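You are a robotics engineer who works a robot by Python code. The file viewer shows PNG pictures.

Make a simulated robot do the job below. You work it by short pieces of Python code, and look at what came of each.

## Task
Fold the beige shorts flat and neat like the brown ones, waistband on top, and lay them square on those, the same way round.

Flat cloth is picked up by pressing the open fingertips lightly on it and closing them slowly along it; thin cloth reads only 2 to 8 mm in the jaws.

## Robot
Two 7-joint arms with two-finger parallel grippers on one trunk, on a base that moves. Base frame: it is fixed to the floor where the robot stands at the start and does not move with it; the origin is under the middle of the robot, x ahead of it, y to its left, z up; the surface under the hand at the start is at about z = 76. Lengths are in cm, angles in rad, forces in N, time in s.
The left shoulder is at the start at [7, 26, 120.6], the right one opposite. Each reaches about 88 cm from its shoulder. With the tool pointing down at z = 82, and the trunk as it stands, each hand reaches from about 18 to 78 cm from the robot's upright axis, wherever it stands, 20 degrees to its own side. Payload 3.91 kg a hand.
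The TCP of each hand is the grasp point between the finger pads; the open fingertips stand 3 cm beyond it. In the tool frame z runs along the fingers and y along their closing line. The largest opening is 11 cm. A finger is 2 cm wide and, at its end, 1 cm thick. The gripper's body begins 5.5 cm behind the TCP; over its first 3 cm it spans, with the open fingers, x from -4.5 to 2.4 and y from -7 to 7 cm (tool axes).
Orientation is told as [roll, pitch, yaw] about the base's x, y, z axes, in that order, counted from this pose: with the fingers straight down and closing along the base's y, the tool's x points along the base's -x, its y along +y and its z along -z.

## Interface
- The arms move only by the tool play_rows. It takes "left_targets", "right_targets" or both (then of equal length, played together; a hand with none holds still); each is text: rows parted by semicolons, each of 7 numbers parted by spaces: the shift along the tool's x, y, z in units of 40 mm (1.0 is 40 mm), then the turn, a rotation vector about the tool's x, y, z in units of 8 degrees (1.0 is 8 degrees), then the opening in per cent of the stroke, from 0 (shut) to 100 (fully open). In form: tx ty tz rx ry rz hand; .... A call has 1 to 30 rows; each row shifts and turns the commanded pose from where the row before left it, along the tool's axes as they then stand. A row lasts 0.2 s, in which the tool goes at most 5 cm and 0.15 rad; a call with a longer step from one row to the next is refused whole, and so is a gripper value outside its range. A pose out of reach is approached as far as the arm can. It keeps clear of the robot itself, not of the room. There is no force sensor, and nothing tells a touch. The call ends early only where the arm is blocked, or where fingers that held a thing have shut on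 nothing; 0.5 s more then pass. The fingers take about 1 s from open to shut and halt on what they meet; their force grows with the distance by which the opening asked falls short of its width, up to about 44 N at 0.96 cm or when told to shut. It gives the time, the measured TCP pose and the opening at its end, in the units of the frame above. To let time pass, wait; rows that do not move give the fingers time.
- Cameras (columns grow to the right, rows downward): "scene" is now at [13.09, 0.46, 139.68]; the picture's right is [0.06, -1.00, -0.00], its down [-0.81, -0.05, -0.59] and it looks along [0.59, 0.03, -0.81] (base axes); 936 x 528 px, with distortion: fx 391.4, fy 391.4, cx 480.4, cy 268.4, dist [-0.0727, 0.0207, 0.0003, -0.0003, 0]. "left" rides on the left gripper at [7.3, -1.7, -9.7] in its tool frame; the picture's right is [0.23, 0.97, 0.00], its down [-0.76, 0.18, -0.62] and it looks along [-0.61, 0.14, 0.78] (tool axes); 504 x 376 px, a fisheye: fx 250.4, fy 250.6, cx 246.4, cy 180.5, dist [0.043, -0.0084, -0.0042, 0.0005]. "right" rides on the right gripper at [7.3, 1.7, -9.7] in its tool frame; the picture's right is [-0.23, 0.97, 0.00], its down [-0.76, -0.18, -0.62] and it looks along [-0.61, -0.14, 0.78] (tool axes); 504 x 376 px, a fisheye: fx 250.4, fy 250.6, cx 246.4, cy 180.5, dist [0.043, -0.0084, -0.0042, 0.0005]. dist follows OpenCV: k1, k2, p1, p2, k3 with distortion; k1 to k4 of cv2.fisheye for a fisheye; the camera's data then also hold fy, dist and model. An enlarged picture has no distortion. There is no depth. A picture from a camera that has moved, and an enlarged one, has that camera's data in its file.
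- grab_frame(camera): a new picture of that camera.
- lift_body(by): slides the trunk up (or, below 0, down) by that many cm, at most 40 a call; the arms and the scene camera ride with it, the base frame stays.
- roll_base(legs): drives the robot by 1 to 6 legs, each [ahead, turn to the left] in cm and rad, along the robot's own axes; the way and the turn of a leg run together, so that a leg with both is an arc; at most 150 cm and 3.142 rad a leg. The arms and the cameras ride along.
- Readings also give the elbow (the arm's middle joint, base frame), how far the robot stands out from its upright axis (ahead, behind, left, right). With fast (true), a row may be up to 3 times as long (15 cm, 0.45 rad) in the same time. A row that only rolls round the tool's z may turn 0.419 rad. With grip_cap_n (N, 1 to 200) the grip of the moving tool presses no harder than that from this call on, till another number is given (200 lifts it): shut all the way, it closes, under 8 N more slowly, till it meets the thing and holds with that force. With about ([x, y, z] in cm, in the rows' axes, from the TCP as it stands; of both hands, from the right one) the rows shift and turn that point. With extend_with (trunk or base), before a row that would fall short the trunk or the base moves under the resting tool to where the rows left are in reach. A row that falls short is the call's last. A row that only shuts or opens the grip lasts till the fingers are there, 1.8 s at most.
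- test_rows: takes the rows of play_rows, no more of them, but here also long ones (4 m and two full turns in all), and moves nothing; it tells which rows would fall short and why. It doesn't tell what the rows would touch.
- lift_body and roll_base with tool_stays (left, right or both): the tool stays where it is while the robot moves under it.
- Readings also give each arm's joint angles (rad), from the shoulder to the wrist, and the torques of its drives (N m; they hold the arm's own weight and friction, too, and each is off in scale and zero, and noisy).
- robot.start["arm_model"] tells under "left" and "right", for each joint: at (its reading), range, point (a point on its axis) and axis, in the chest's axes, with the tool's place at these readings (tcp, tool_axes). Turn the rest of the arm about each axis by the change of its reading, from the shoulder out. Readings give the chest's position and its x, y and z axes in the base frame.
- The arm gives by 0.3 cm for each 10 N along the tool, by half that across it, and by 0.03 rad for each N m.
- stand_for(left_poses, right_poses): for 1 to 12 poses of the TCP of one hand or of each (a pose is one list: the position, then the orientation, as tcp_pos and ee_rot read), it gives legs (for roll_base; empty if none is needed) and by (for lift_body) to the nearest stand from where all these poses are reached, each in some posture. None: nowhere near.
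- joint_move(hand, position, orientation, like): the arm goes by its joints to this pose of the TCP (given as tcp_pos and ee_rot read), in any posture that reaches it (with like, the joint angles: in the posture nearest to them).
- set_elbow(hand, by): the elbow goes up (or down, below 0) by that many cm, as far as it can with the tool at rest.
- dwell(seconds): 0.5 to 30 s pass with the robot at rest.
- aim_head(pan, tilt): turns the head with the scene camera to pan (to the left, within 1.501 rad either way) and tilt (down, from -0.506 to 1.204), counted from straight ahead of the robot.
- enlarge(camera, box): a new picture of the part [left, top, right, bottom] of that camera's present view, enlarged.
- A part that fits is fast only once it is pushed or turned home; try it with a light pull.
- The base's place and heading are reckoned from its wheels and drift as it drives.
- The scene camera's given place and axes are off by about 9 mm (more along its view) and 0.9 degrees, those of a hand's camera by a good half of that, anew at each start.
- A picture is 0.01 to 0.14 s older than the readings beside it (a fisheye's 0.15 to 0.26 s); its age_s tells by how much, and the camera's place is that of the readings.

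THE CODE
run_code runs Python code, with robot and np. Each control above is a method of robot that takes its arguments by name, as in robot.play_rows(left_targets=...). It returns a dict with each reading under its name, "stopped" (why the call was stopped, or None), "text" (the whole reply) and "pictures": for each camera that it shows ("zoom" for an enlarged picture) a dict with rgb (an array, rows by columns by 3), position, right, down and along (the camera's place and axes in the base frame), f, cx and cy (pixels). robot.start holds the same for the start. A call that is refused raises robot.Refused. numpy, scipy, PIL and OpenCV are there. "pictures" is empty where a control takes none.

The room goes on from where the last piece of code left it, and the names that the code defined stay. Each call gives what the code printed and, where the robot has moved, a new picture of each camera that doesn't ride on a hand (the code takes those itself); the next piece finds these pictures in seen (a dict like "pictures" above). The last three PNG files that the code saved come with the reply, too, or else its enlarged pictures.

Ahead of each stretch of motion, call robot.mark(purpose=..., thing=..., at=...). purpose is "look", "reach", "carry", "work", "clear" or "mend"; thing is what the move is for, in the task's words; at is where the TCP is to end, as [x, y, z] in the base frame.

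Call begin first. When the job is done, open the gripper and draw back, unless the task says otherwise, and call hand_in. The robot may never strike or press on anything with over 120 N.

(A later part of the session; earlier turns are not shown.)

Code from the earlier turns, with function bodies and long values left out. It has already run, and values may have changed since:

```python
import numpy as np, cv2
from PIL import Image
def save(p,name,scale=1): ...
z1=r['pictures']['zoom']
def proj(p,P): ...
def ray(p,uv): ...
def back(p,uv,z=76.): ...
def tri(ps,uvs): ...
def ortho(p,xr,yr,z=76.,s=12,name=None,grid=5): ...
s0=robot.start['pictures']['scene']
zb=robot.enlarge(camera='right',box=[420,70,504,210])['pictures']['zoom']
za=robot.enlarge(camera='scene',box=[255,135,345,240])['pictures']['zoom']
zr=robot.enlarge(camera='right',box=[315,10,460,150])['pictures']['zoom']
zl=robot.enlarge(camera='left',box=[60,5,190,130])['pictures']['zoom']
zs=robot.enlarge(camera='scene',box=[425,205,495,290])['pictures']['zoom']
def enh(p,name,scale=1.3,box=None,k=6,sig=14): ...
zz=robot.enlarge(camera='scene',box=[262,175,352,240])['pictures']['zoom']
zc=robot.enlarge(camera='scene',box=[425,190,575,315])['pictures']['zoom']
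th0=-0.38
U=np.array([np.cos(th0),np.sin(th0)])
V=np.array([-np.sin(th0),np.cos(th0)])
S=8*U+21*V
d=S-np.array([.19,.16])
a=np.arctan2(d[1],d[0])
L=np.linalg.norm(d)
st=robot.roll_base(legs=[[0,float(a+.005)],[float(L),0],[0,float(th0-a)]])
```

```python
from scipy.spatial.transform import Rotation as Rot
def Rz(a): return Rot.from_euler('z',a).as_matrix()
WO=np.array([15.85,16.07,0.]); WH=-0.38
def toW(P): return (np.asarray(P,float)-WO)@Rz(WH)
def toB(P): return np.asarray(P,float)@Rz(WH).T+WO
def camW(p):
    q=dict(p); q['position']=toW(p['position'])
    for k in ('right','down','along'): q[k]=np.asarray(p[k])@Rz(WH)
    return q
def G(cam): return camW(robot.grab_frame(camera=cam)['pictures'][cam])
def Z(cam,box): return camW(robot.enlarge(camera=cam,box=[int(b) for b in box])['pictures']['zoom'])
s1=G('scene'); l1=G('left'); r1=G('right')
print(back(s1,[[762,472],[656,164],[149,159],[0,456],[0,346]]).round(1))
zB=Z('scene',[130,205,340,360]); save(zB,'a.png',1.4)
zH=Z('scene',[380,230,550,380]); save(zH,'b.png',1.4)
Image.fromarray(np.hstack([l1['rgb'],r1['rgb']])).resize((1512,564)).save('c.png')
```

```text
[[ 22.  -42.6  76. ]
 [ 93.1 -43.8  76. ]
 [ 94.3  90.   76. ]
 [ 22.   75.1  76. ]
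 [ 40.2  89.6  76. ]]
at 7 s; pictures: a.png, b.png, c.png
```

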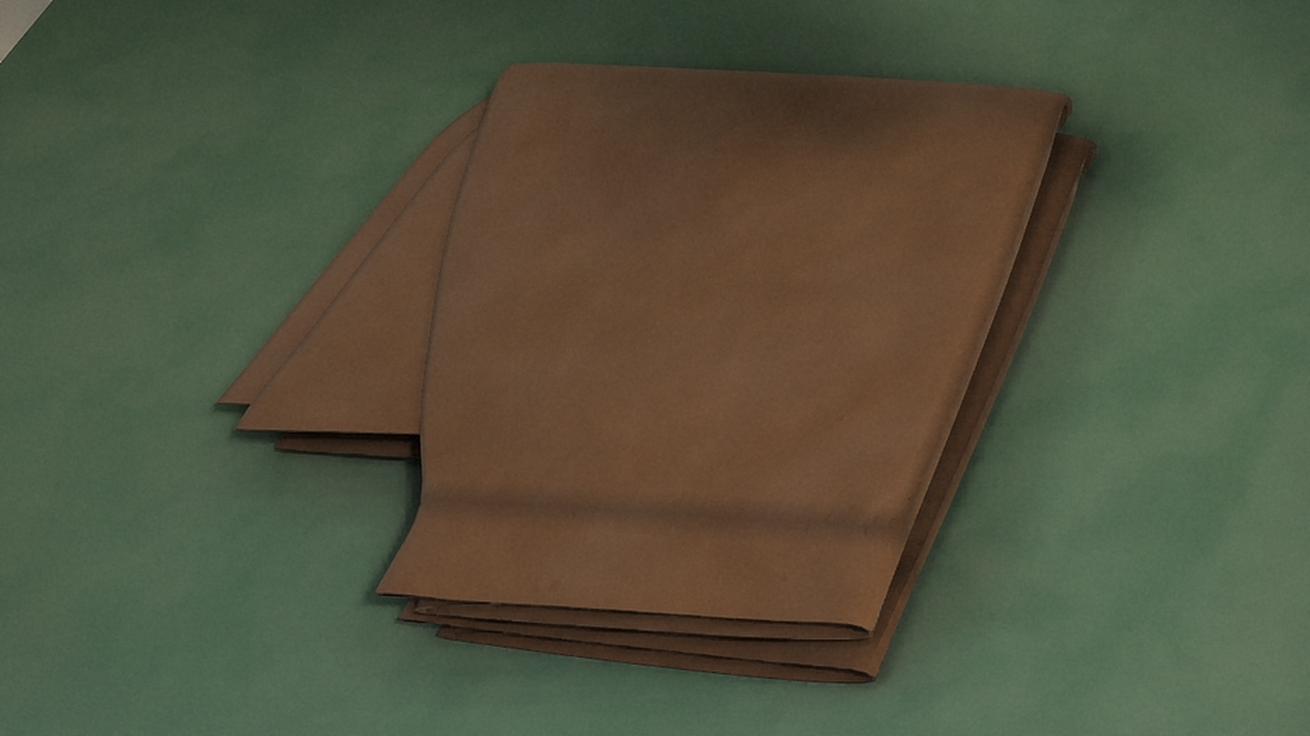

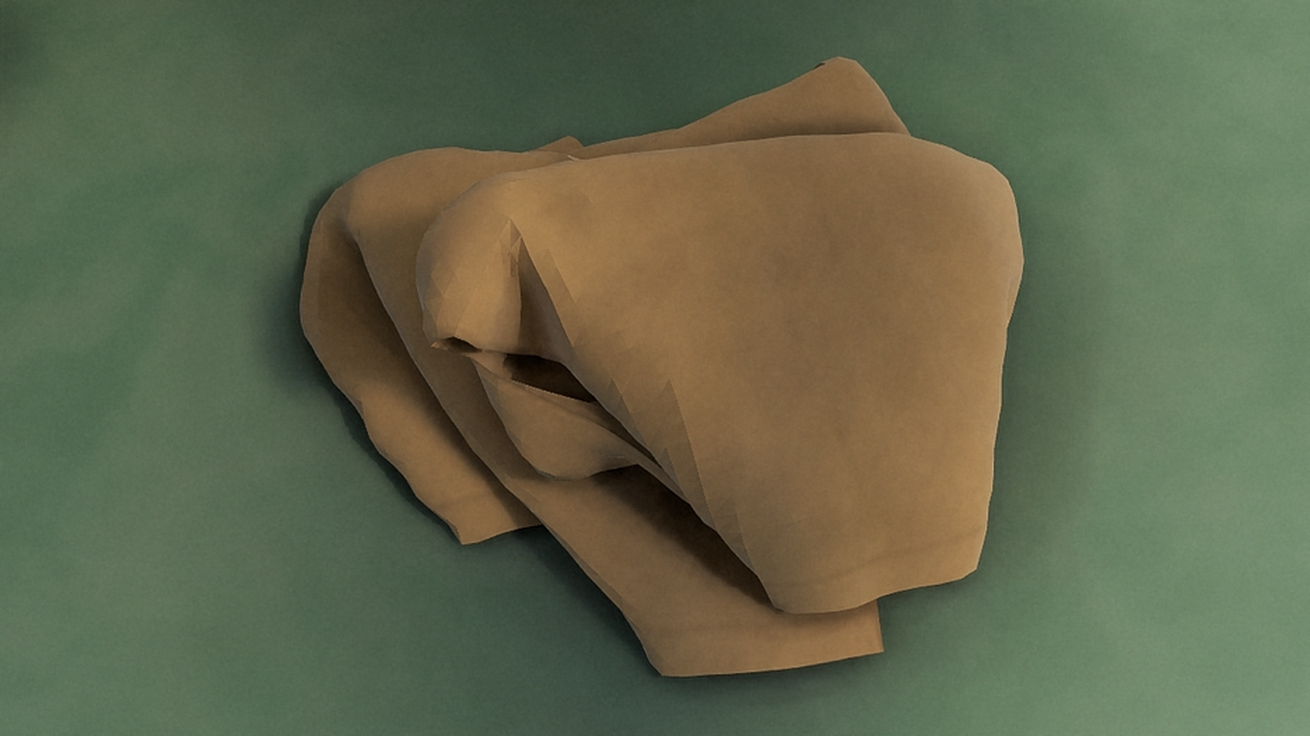

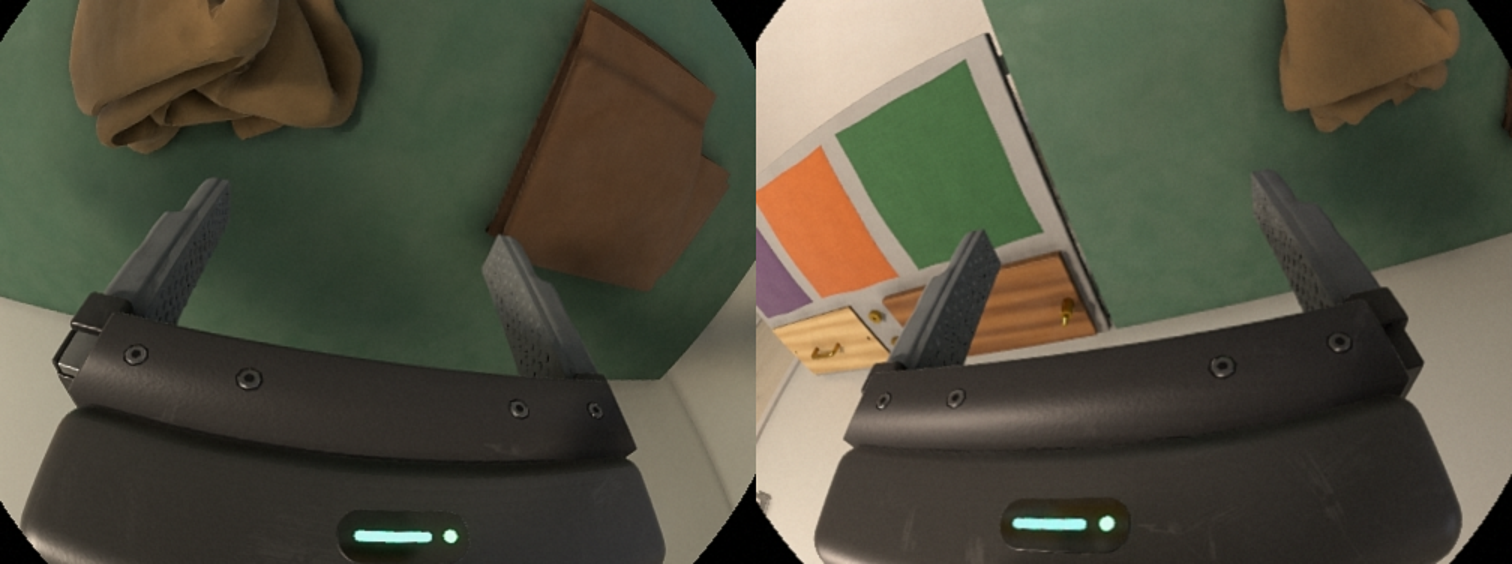

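```python
zl1=Z('left',[40,0,250,120]); save(zl1,'a.png',2.4)
zl2=Z('left',[315,0,495,200]); save(zl2,'b.png',2)
zr1=Z('right',[340,0,480,100]); save(zr1,'c.png',2)
print(zl1['rgb'].shape,zl2['rgb'].shape)
```

```text
(504, 504, 3) (504, 504, 3)
at 7 s; pictures: a.png, b.png, c.png
```

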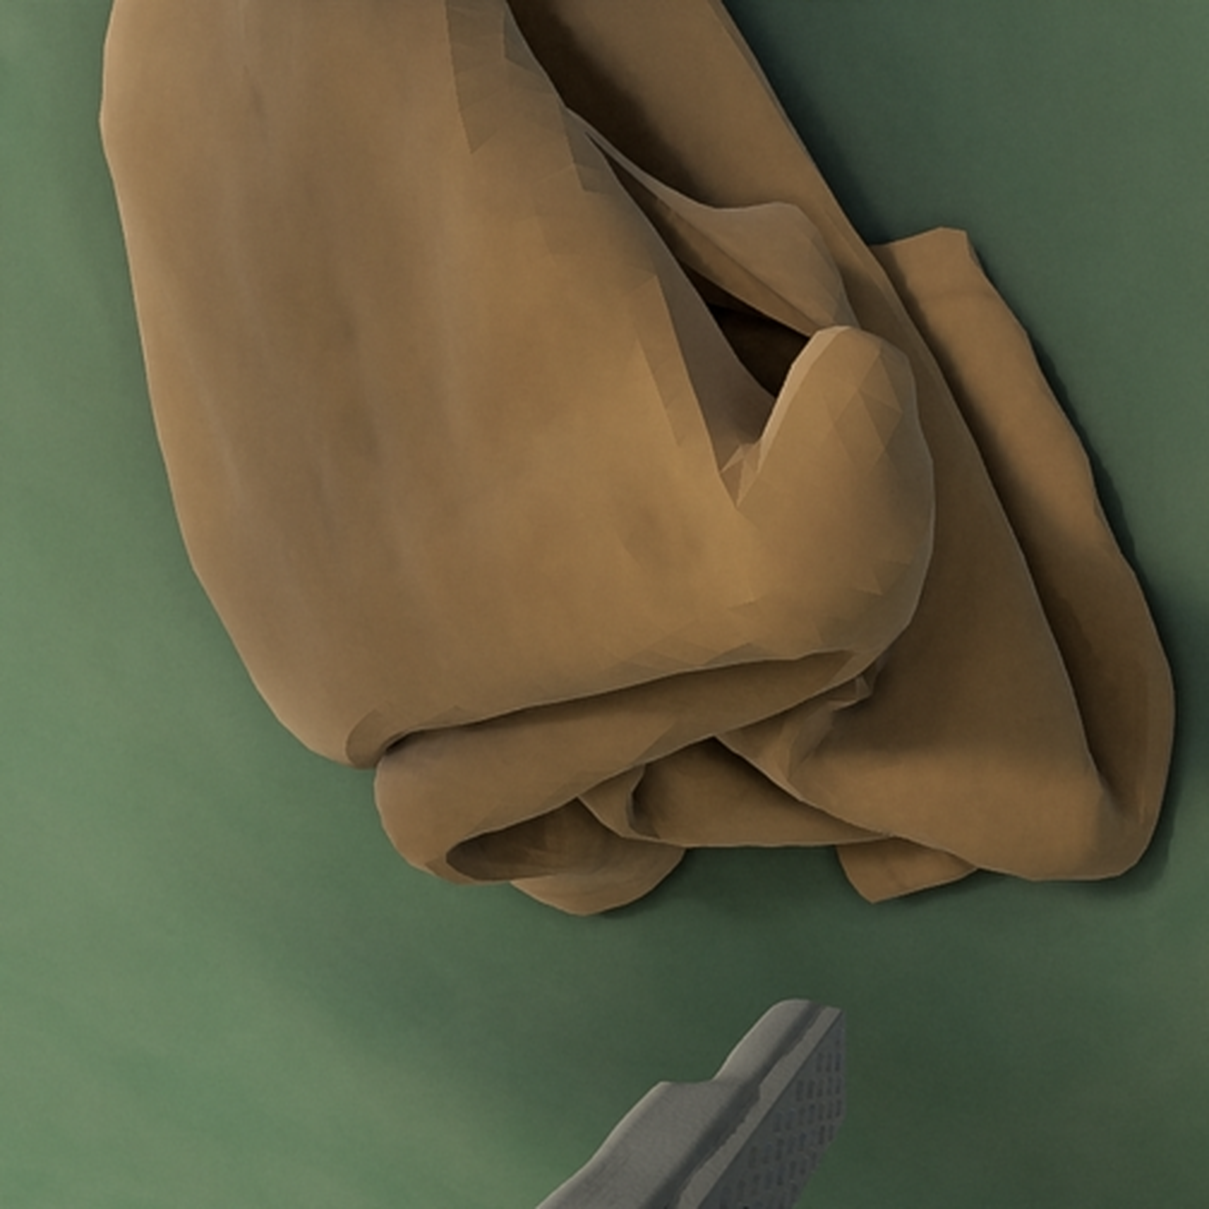

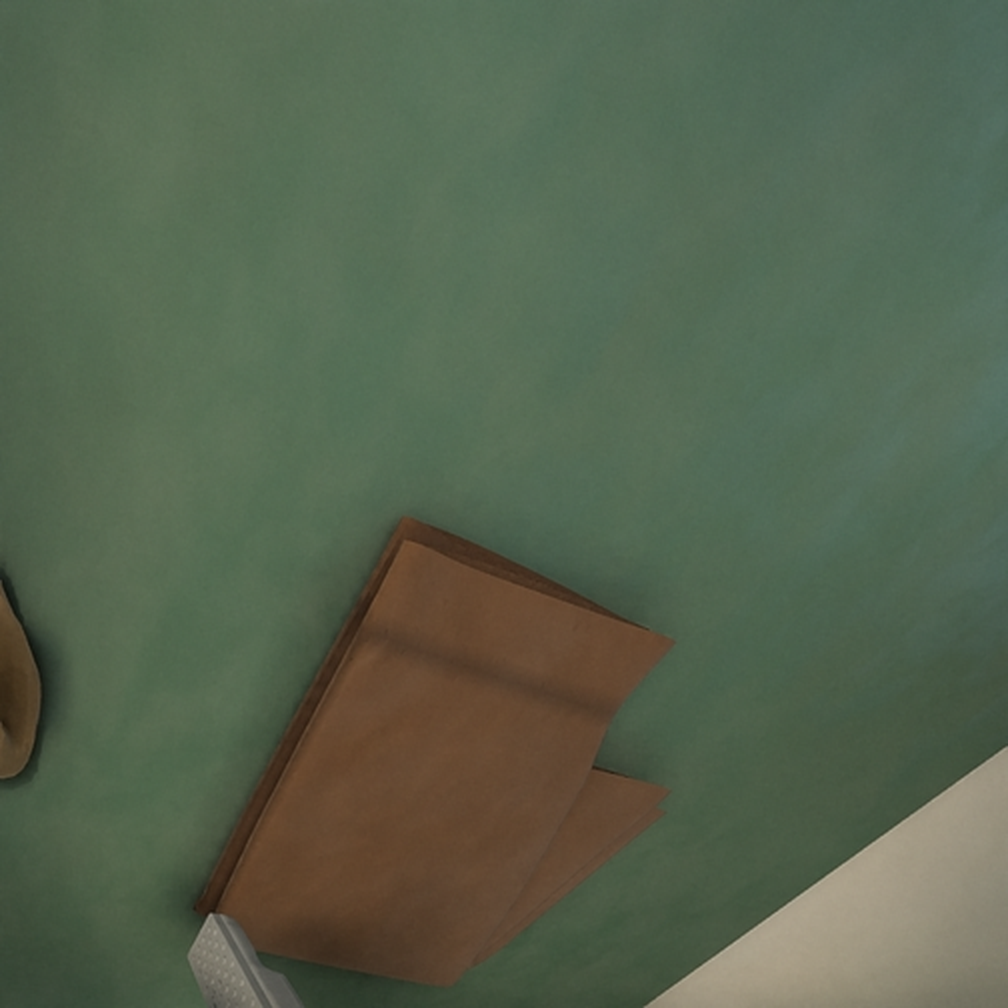

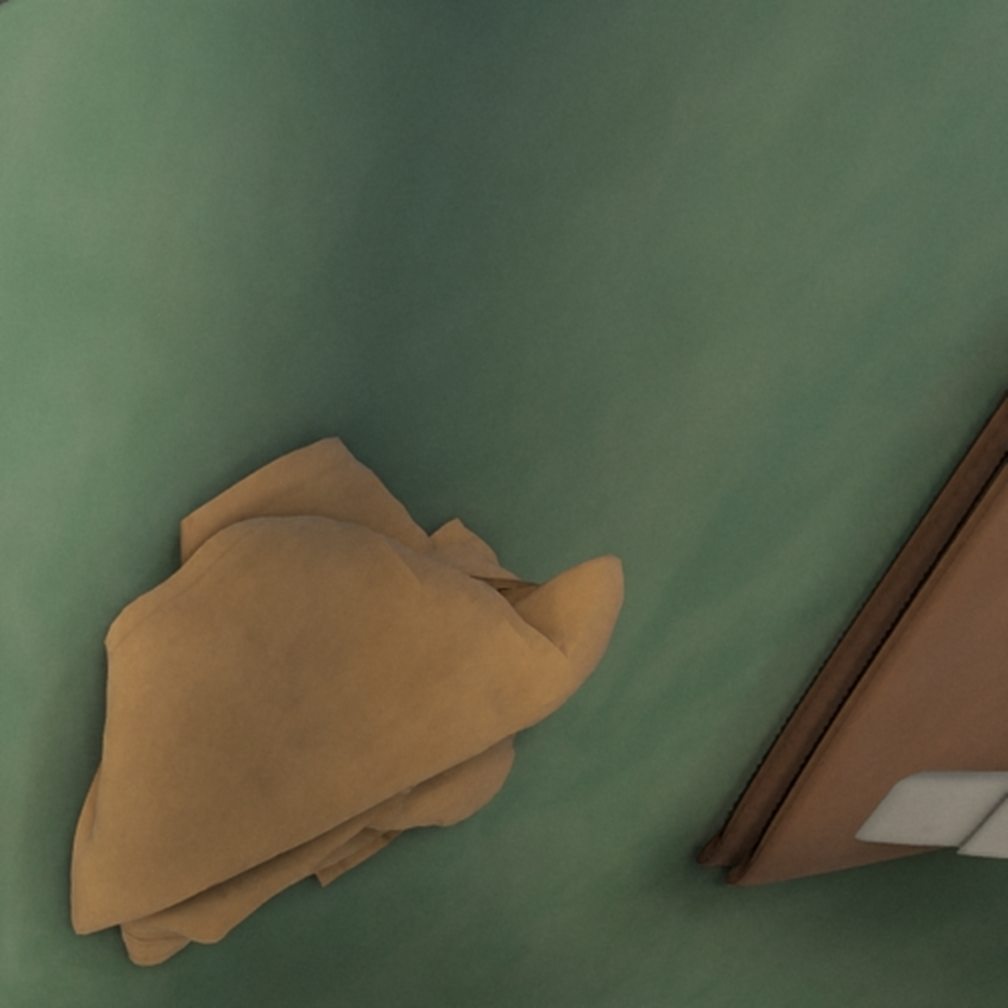

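```python
def poseW(st,h):
    p=toW(st[h+'_tcp_pos']); r=st[h+'_ee_rot']
    R=Rz(-WH)@Rot.from_euler('xyz',r).as_matrix()@np.diag([-1.,1,-1])
    return p,R
def draw(p,pts,name,scale=1.4,col=(255,0,0)):
    im=np.array(Image.fromarray(p['rgb']).resize((int(p['rgb'].shape[1]*scale),int(p['rgb'].shape[0]*scale)),Image.LANCZOS))
    for q in (proj(p,np.array(pts))+.5)*scale-.5: cv2.circle(im,(int(round(q[0])),int(round(q[1]))),3,col,1)
    Image.fromarray(im).save(name)
def tips(st,h):
    p,R=poseW(st,h); w=st[h+'_width']/2
    return [p+R@np.array([x,s*(w+t),3]) for s in (-1,1) for x in (-1,1) for t in (0,1)]
zfl=Z('scene',[280,140,436,228]); draw(zfl,tips(st,'left'),'a.png')
zfr=Z('scene',[670,110,826,198]); draw(zfr,tips(st,'right'),'b.png')
zfl2=Z('left',[110,80,370,230]); draw(zfl2,tips(st,'left'),'c.png',2.4)
print(poseW(st,'left'),poseW(st,'right'))
```

```text
(array([ 55.07870443,  17.55188932, 100.53      ]), array([[-9.99118130e-01,  4.19875691e-02, -8.39752502e-05],
       [ 4.19876531e-02,  9.99116131e-01, -1.99823493e-03],
       [ 0.00000000e+00, -1.99999867e-03, -9.99998000e-01]])) (array([ 49.73251805, -30.15425589, 113.19      ]), array([[-9.99116131e-01,  4.19876531e-02, -1.99823493e-03],
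       [ 4.19875691e-02,  9.99118130e-01,  8.39752502e-05],
       [ 1.99999867e-03,  0.00000000e+00, -9.99998000e-01]]))
at 7 s; pictures: a.png, b.png, c.png
```

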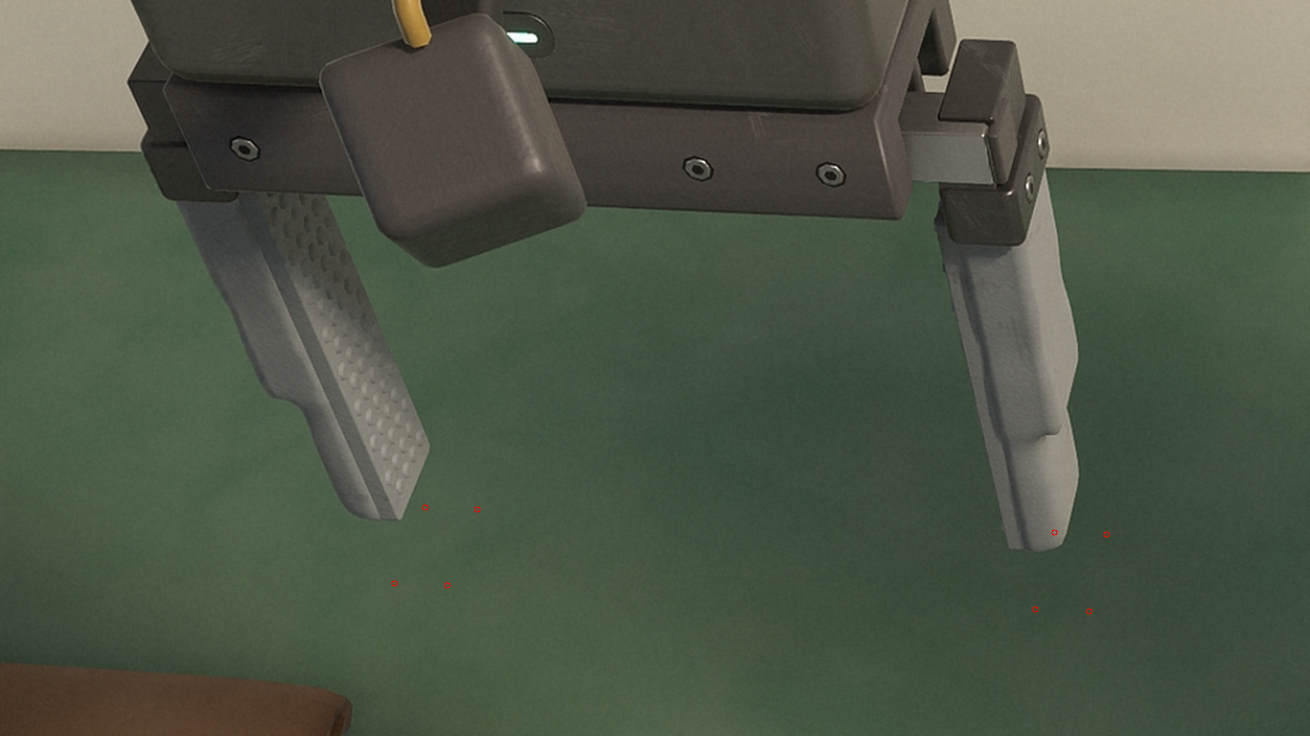

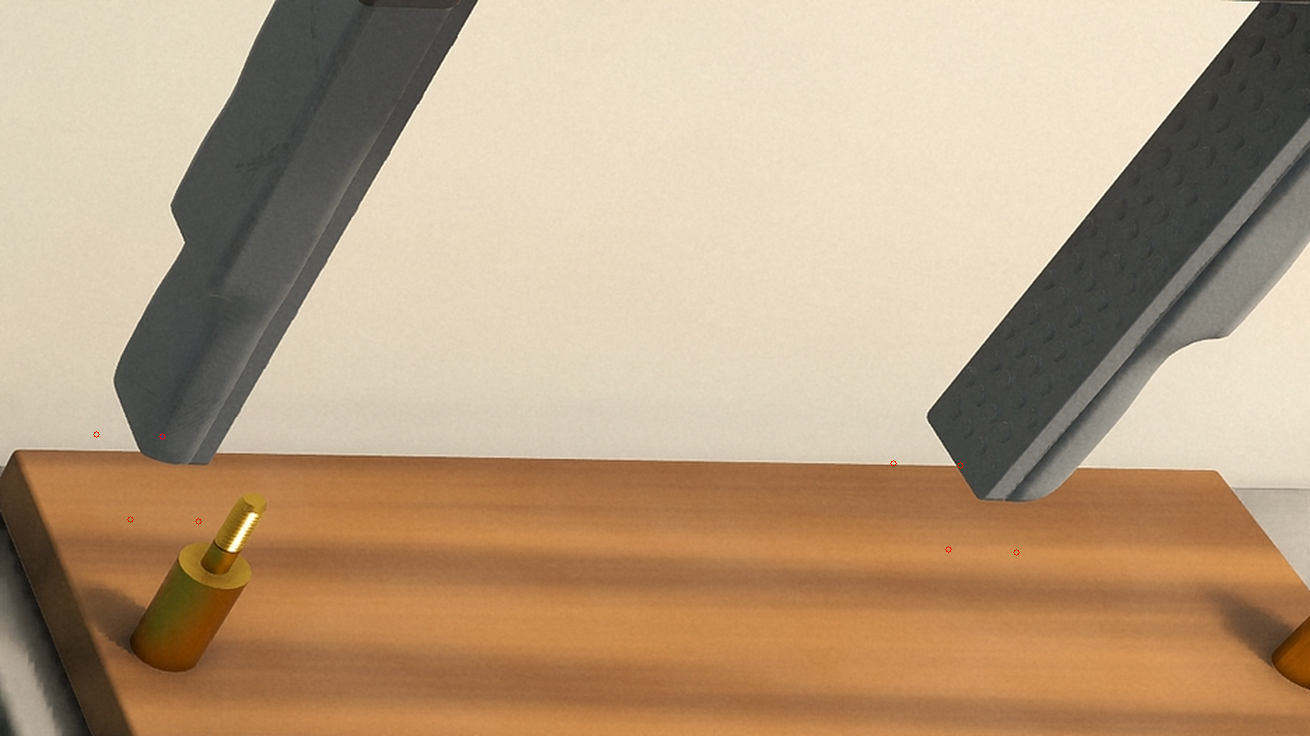

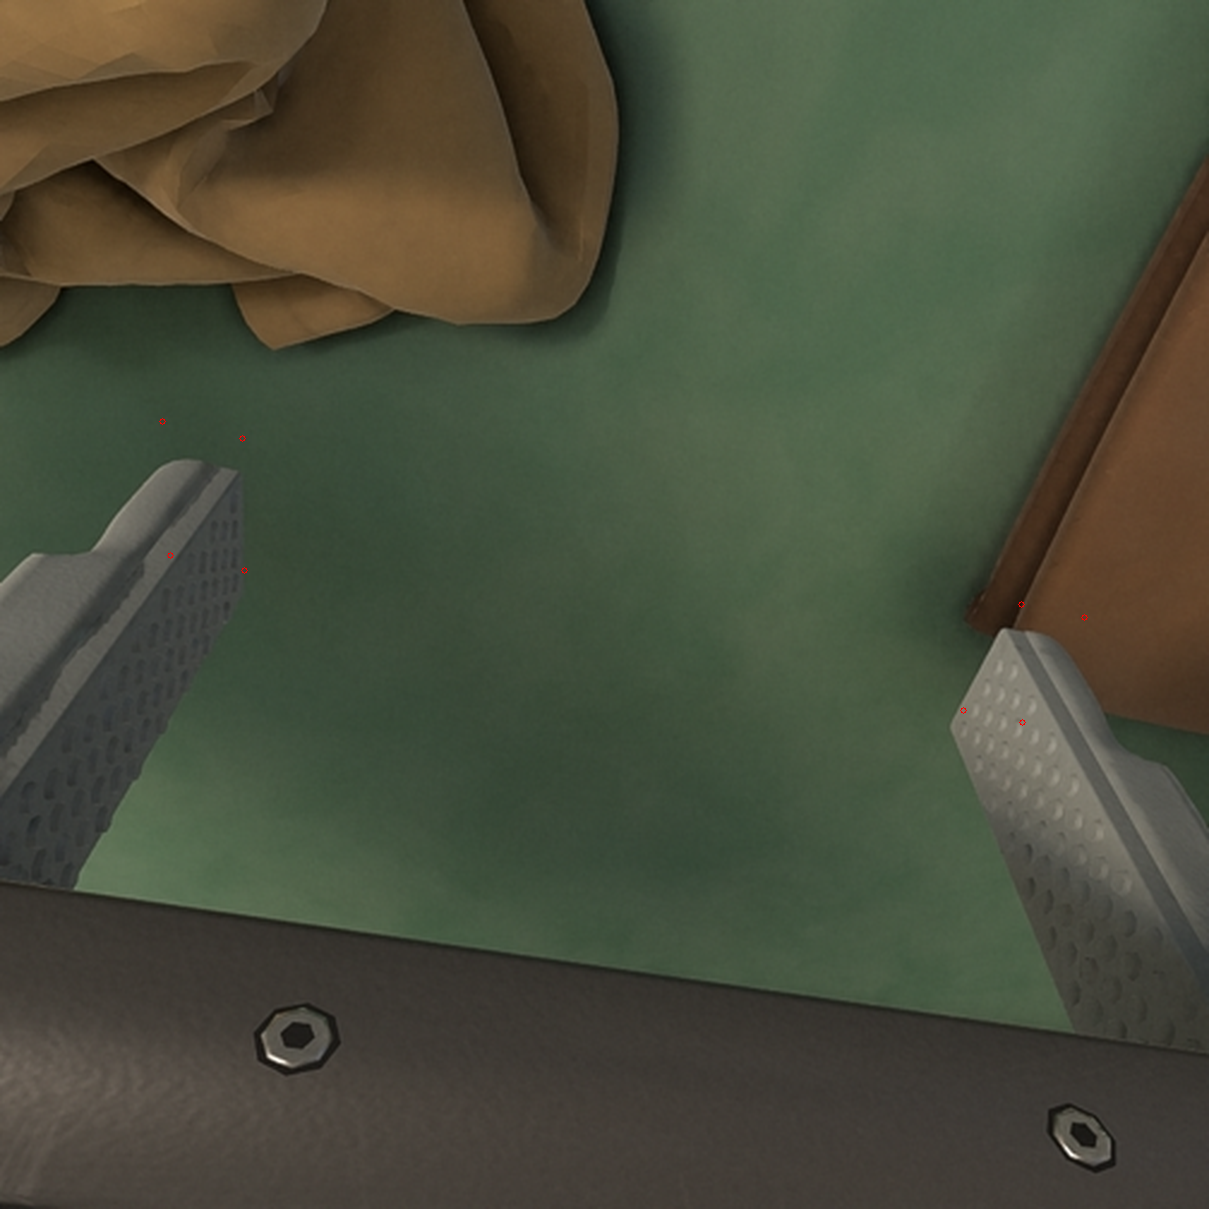

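```python
zfr2=Z('right',[130,80,390,230]); draw(zfr2,tips(st,'right'),'a.png',2.4)
zm=Z('scene',[640,150,936,380]); save(zm,'b.png',1.4)
zmr=Z('right',[40,10,260,230]); save(zmr,'c.png',2.4)
```

```text
at 7 s; pictures: a.png, b.png, c.png
```

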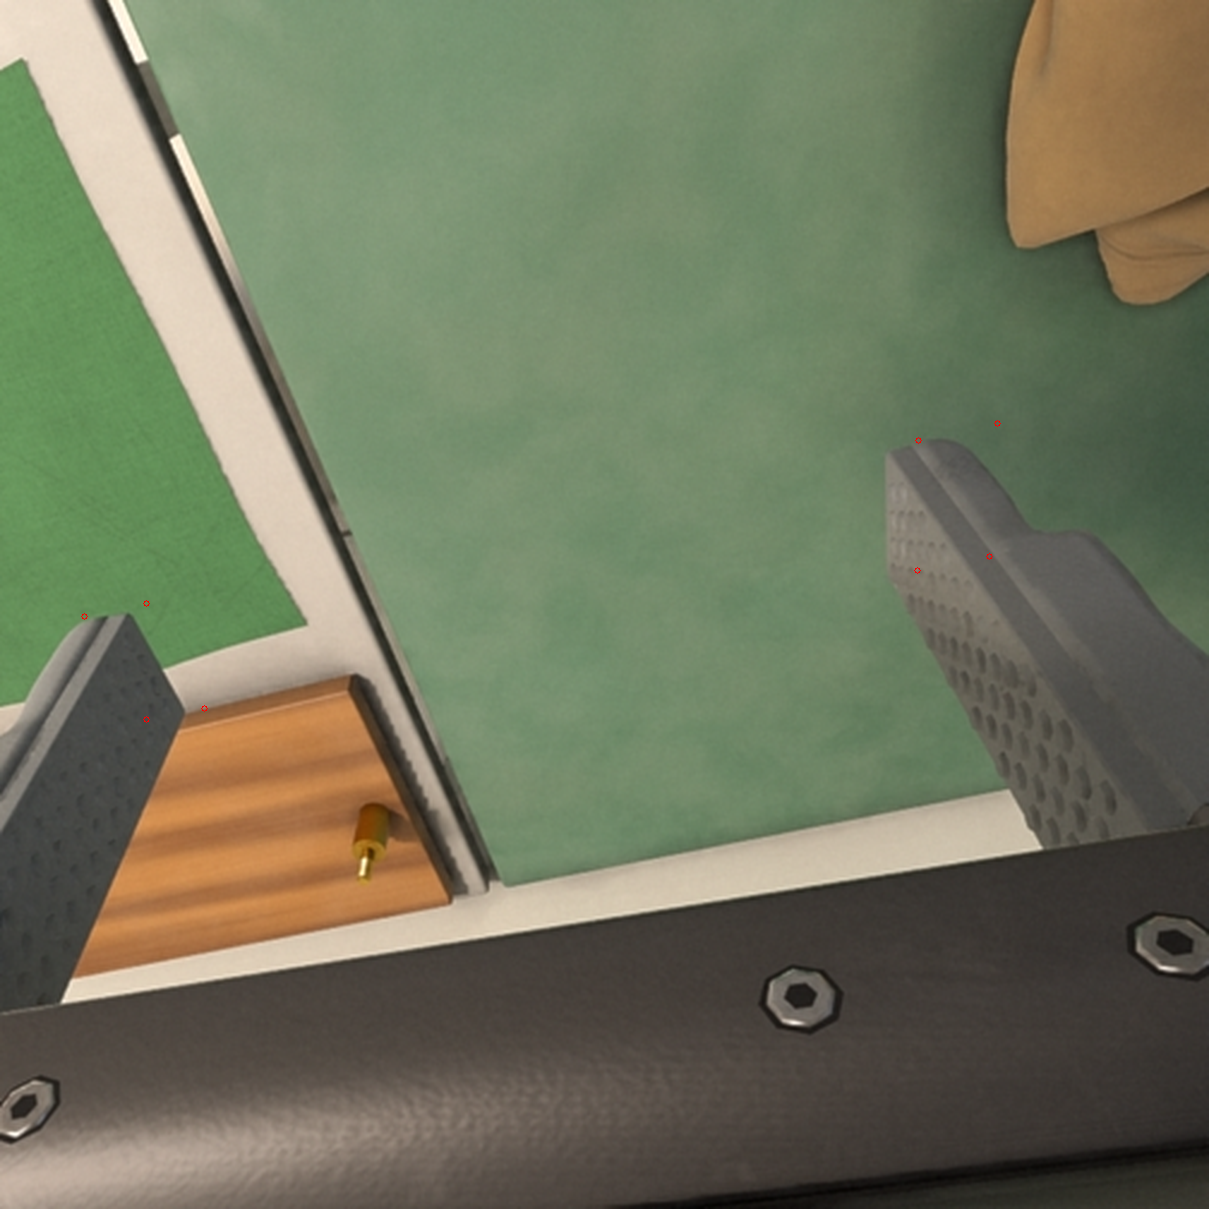

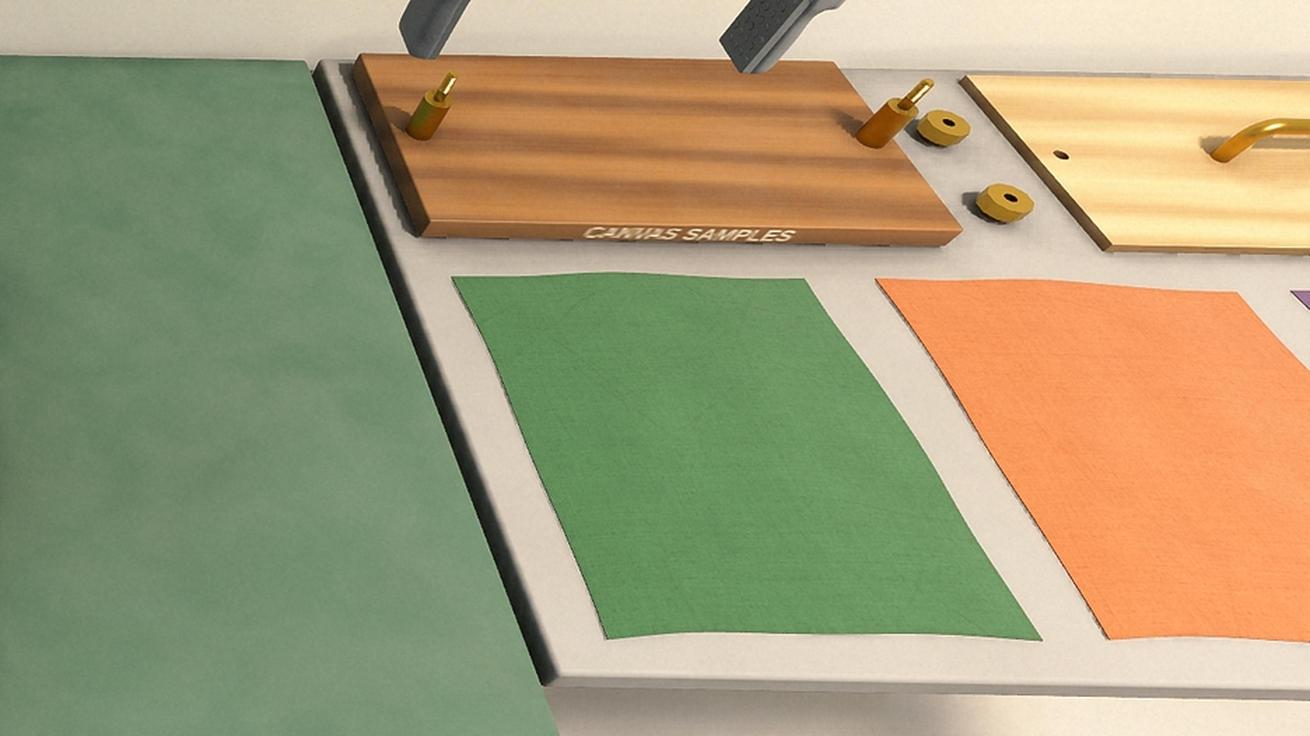

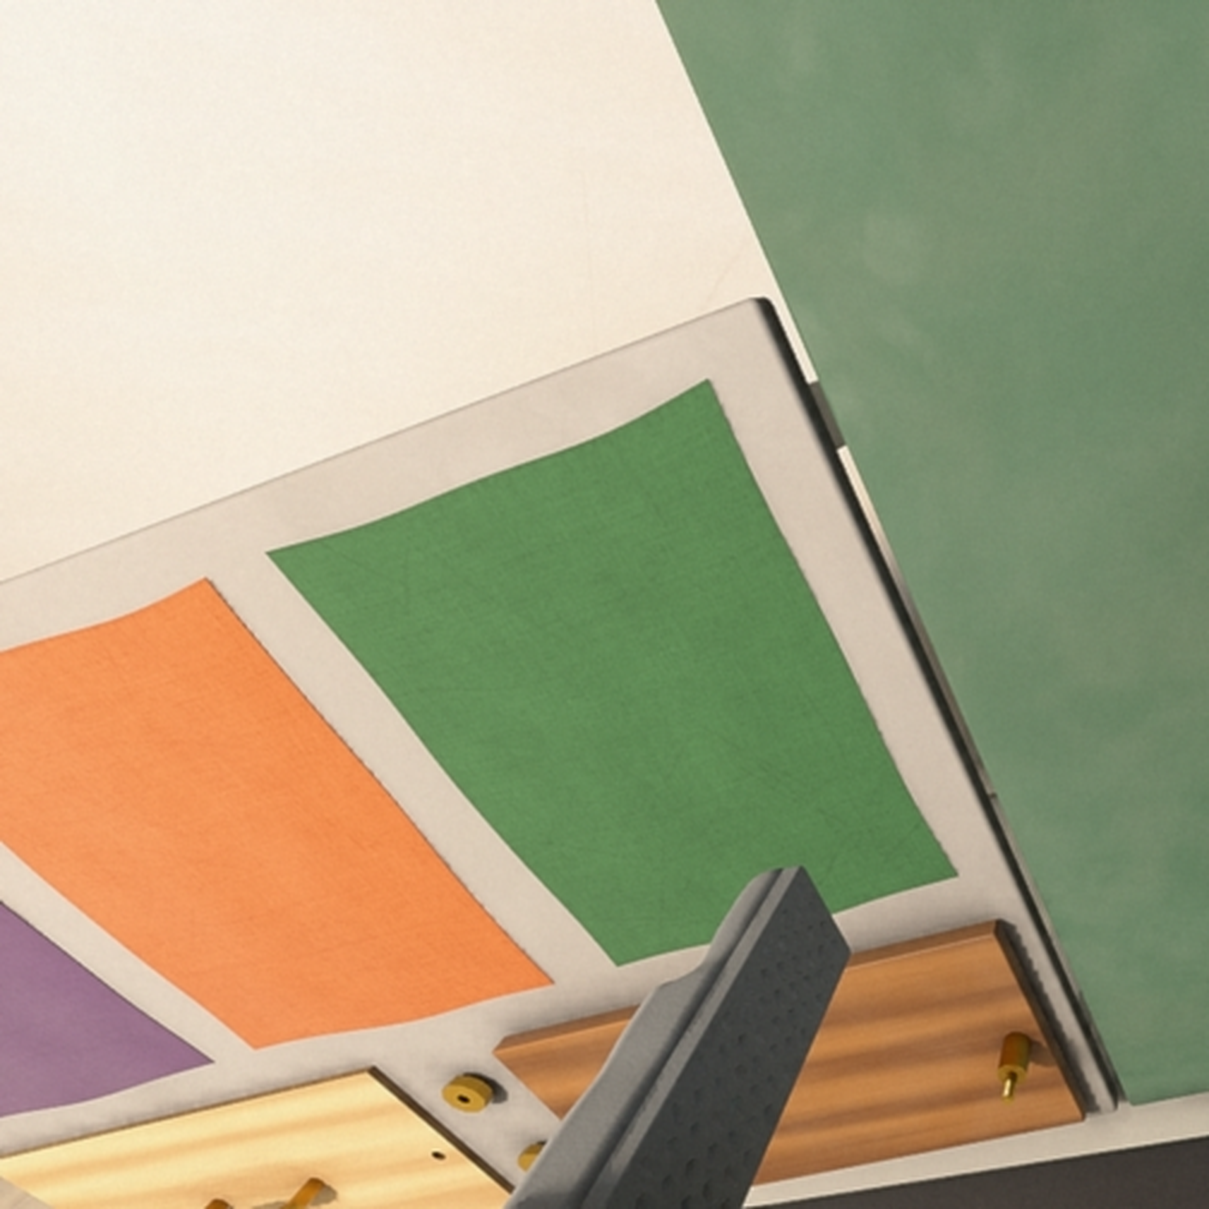

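```python
from scipy.optimize import least_squares
def mount(p,cam,st):
    if cam=='scene': return np.stack([p['right'],p['down'],p['along']],1)
    return poseW(st,cam)[1]
def corr(p,M,x):
    q=dict(p); Rw=M@Rot.from_rotvec(x[3:]).as_matrix()@M.T
    q['position']=p['position']+M@x[:3]
    for k in ('right','down','along'): q[k]=Rw@p[k]
    return q
def px(uv,s): return (np.array(uv,float)+.5)/s-.5
st0=robot.start
PIC={}
for n,p,c in [('zB',zB,'scene'),('zH',zH,'scene'),('s1',s1,'scene'),('zfl',zfl,'scene'),('zfr',zfr,'scene'),('zm',zm,'scene'),('zl1',zl1,'left'),('zl2',zl2,'left'),('zfl2',zfl2,'left'),('l1',l1,'left'),('zr1',zr1,'right'),('zfr2',zfr2,'right'),('zmr',zmr,'right')]:
    PIC[n]=(p,c,mount(p,c,st),1)
for n,p,c in [('z1',z1,'scene'),('za',za,'scene'),('s0',s0,'scene'),('zs',zs,'scene'),('zl',zl,'left'),('zr',zr,'right'),('zb',zb,'right')]:
    p=camW(p); PIC[n]=(p,c,mount(p,c,st0),0)
SC=dict(zB=1.4,zH=1.4,s1=1,zfl=1.4,zfr=1.4,zm=1.4,zl1=2.4,zl2=2,zfl2=2.4,l1=1.5,zr1=2,zfr2=2.4,zmr=2.4,z1=1,za=1,s0=1,zs=1.3,zl=2,zr=2,zb=2)
OBS={'P1':dict(zB=(873,627),zl2=(405,541),za=(643,448),zb=(790,237)),
'P2':dict(zB=(877,680),zl2=(404,517),za=(635,490),zb=(778,195)),
'P3':dict(zB=(376,594),zl2=(676,642),za=(320,297)),
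'P4':dict(zB=(237,430),zl2=(671,792),za=(281,150)),
'P5':dict(zB=(215,405),zl2=(665,812),za=(276,128)),
'H3':dict(zH=(463,544),zl1=(965,230),zr1=(458,518),z1=(283,315),zr=(596,515),zl=(886,745)),
'H2':dict(zH=(884,651),zr1=(181,522),z1=(484,451),zr=(341,343),zl=(312,197)),
'H4':dict(zH=(570,136),zl1=(873,903),zr1=(324,886),zr=(336,873),zfl2=(274,349)),
'A':dict(zH=(431,346),zs=(499,164)),
'T1':dict(zm=(305,61),zfr2=(505,886),zmr=(1130,1104),s0=(735,192)),
'T2':dict(s1=(149,159),l1=(660,379)),
'T3':dict(s1=(762,472),s0=(699,496)),
'G1':dict(zm=(452,277),zmr=(958,876),zfr2=(308,625)),
'G2':dict(zm=(805,278),zmr=(618,966)),
'G3':dict(zm=(1042,640),zmr=(266,552)),
'G4':dict(zm=(607,639),zmr=(709,379),zfr2=(23,59)),
'O1':dict(zm=(875,278),zmr=(554,984)),'O2':dict(zm=(1238,292),zmr=(256,1049)),
}
FING=[('zfl','left',(1,1),(401,519)),('zfl','left',(-1,1),(430,446)),('zfl','left',(1,-1),(1008,548)),
('zfr','right',(1,1),(208,464)),('zfr','right',(1,-1),(978,498)),('zfr','right',(-1,-1),(927,416)),
('zfl2','left',(1,-1),(239,471)),('zfl2','left',(1,1),(1003,629)),('zfl2','left',(-1,1),(950,727)),
('zfr2','right',(1,1),(886,454)),('zfr2','right',(1,-1),(130,614)),('zfr2','right',(-1,-1),(186,714))]
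names=list(OBS); ci=dict(scene=0,left=6,right=12); stF=st
def getp(n,x):
    p,c,M,k=PIC[n]; q=corr(p,M,x[ci[c]:ci[c]+6])
    if k==0:
        R=Rz(x[20]); q['position']=R@q['position']+np.array([x[18],x[19],0])
        for kk in ('right','down','along'): q[kk]=R@q[kk]
    return q
def res(x):
    r=[]; Q={n:getp(n,x) for n in PIC}
    for i,nm in enumerate(names):
        P=x[25+3*i:28+3*i]
        for n,uv in OBS[nm].items():
            sg=max(1.5/SC[n],Q[n]['f']*0.0012)
            r+=list((proj(Q[n],P[None])[0]-px(uv,SC[n]))/sg)
        if nm in('T1','T2','T3'): r.append((P[2]-x[21])/.1)
        if nm in('H2','H3','H4'): r.append((P[2]-x[21]-.4)/.4)
    for n,h,(a,b),uv in FING:
        p,R=poseW(stF,h); P=p+R@np.array([a*x[22],b*x[23],x[24]])
        sg=Q[n]['f']*(0.07/np.linalg.norm(P-Q[n]['position']))
        r+=list((proj(Q[n],P[None])[0]-px(uv,SC[n]))/sg)
    r+=list(x[0:3]/.7)+list(x[3:6]/.011)+list(x[6:9]/.35)+list(x[9:12]/.006)+list(x[12:15]/.35)+list(x[15:18]/.006)
    r+=[x[18]/1.5,x[19]/1.5,x[20]/.03,(x[21]-76)/.6,(x[22]-.95)/.1,(x[23]-5.5)/.1,(x[24]-3)/.1]
    return np.array(r)
x0=np.zeros(25); x0[21:25]=[76,.95,5.5,3]
x0=np.concatenate([x0]+[tri([PIC[n][0] for n in OBS[nm]],[px(uv,SC[n]) for n,uv in OBS[nm].items()])[0] for nm in names])
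sol=least_squares(res,x0,loss='soft_l1'); X=sol.x
np.set_printoptions(precision=3,suppress=True,linewidth=160)
print(X[:25], np.sqrt(np.mean(res(X)**2)))
C=np.linalg.inv(sol.jac.T@sol.jac); print(np.sqrt(np.diag(C))[:25])
for i,nm in enumerate(names): print(nm,X[25+3*i:28+3*i].round(2))
print(res(X).round(1))
```

```text
[ 0.063  0.408  0.967 -0.008  0.006 -0.006  0.381 -0.042 -0.13  -0.006  0.009  0.002  0.214  0.375 -0.201 -0.002 -0.003  0.002  0.468 -0.394 -0.004 75.991
  0.952  5.556  3.011] 0.4869027027519225
[0.169 0.147 0.097 0.003 0.002 0.001 0.094 0.07  0.132 0.002 0.004 0.003 0.074 0.064 0.126 0.002 0.003 0.002 0.042 0.104 0.001 0.286 0.024 0.029 0.095]
P1 [41.01 34.61 77.7 ]
P2 [39.82 34.83 76.05]
P3 [41.96 53.38 78.01]
P4 [49.27 62.84 77.56]
P5 [50.7  64.82 77.07]
H3 [42.25  9.38 76.1 ]
H2 [38.36 -5.49 76.64]
H4 [59.85  6.76 76.99]
A [45.36  9.81 84.59]
T1 [ 91.29 -42.98  75.98]
T2 [90.95 86.22 75.99]
T3 [ 21.71 -42.8   75.99]
G1 [ 68.18 -47.51  76.02]
G2 [ 68.6  -72.55  76.08]
G3 [ 41.48 -72.86  75.95]
G4 [ 41.06 -47.78  75.91]
O1 [ 68.9  -77.9   75.86]
O2 [  68.34 -103.3    75.73]
[-0.5  2.1 -0.5  0.3  1.5 -0.7  0.2 -0.  -1.3 -0.2 -0.3 -0.1  0.6 -0.4 -0.1 -0.5 -0.   0.5  0.   0.1  0.2 -0.5 -0.1 -0.2 -0.1 -0.2  0.   0.1  0.3 -0.1  0.5
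  0.8 -0.1  0.9 -0.5  0.2 -0.9  0.1  0.4  0.5  0.1 -0.8 -0.   0.2  0.8 -0.5 -0.7 -0.   0.  -0.1 -0.   0.5 -0.1  0.1  0.2  0.2 -0.1  0.6 -1.4  0.2 -0.1 -0.3
 -0.1  1.1 -0.1 -0.1 -0.1  0.   1.5 -0.1  0.1  0.1 -0.1  0.9  0.2 -0.2 -0.3  1.   0.6 -0.4 -0.2 -0.1  0.1  0.1  0.1  0.1 -0.   0.4 -0.  -0.3 -0.1 -0.  -0.4
 -0.4  0.1 -0.  -0.6 -0.2 -0.4 -0.1 -0.4  0.  -0.1  0.  -0.1  0.  -0.5 -0.2 -0.2  0.2 -0.2 -0.2  0.4  0.   0.5 -0.1  0.  -0.   0.  -0.   0.2  0.2  0.4  0.2
 -0.1  0.1  0.5  0.   0.2  0.1 -0.4 -0.2 -0.3  0.4  0.3  0.1  0.5  0.1  0.2 -0.1  0.1  0.1 -0.1 -0.5  0.1  0.6  1.4 -0.7  0.5 -0.6  1.1 -0.1 -0.4 -1.   1.5
  0.3  0.6  1.1 -0.6 -0.3 -0.4  0.3  0.3 -0.3 -0.1 -0.   0.   0.6  0.1]
at 7 s; pictures: none, as the robot has not moved
```

```python
CAL={c:X[ci[c]:ci[c]+6].copy() for c in ci}
def _fix(r,key,cam):
    p=camW(r['pictures'][key]); s=r if (cam+'_tcp_pos') in r else st
    return corr(p,mount(p,cam,s),CAL[cam])
def G(cam): return _fix(robot.grab_frame(camera=cam),cam,cam)
def Z(cam,box): return _fix(robot.enlarge(camera=cam,box=[int(b) for b in box]),'zoom',cam)
Q={n:getp(n,X) for n in PIC}
def T(**k): 
    P,e=tri([Q[n] for n in k],[px(uv,SC[n]) for n,uv in k.items()]); return P.round(2),e
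print('crease',T(zH=(512,220),zl1=(740,503),zr1=(567,655),zs=(659,24)))
print('A',T(zH=(431,346),zl1=(850,330),zr1=(618,560),zr=(712,650)))
print('slit lip',T(zH=(455,337),zl1=(828,328),zs=(520,157)))
print('top hem L',T(zH=(778,607),zl=(462,372),z1=(433,407)))
print('top hem R',T(zH=(975,570),zr1=(107,640),zr=(208,442)))
print('bulge',T(zH=(560,478),zl1=(790,203),zl=(700,725)))
print('brown far',T(zB=(510,66),zl2=(455,986),zb=(645,862)),T(zB=(1072,100),zr1=(730,882),zb=(240,785)),T(zB=(1095,147),zl2=(195,912),zr1=(700,860)))
r=robot.grab_frame(camera='left'); print(r.keys())
ortho(Q['zl1'],(38,60),(0,20),z=84,s=35,name='a.png',grid=2)
ortho(Q['zH'],(38,60),(0,20),z=84,s=35,name='b.png',grid=2)
ortho(Q['zB'],(35,75),(28,70),z=78,s=22,name='c.png',grid=5)
```

```text
crease (array([48.47,  7.22, 87.31]), [0.12, 0.11, 0.15, 0.07])
A (array([45.38,  9.41, 85.41]), [0.51, 0.34, 0.21, 0.17])
slit lip (array([45.26,  8.88, 85.45]), [0.05, 0.3, 0.26])
top hem L (array([39.54, -1.84, 77.24]), [0.07, 0.05, 0.12])
top hem R (array([42.07, -8.8 , 75.57]), [0.21, 0.13, 0.17])
bulge (array([43.14,  5.8 , 79.44]), [0.12, 0.29, 0.2])
brown far (array([68.37, 59.98, 78.33]), [0.08, 0.17, 0.1]) (array([66.83, 33.58, 78.3 ]), [0.12, 0.14, 0.02]) (array([65.63, 32.88, 76.59]), [0.07, 0.27, 0.29])
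dict_keys(['stopped', 'text', 'taken', 'pictures'])
at 7 s; pictures: a.png, b.png, c.png
```

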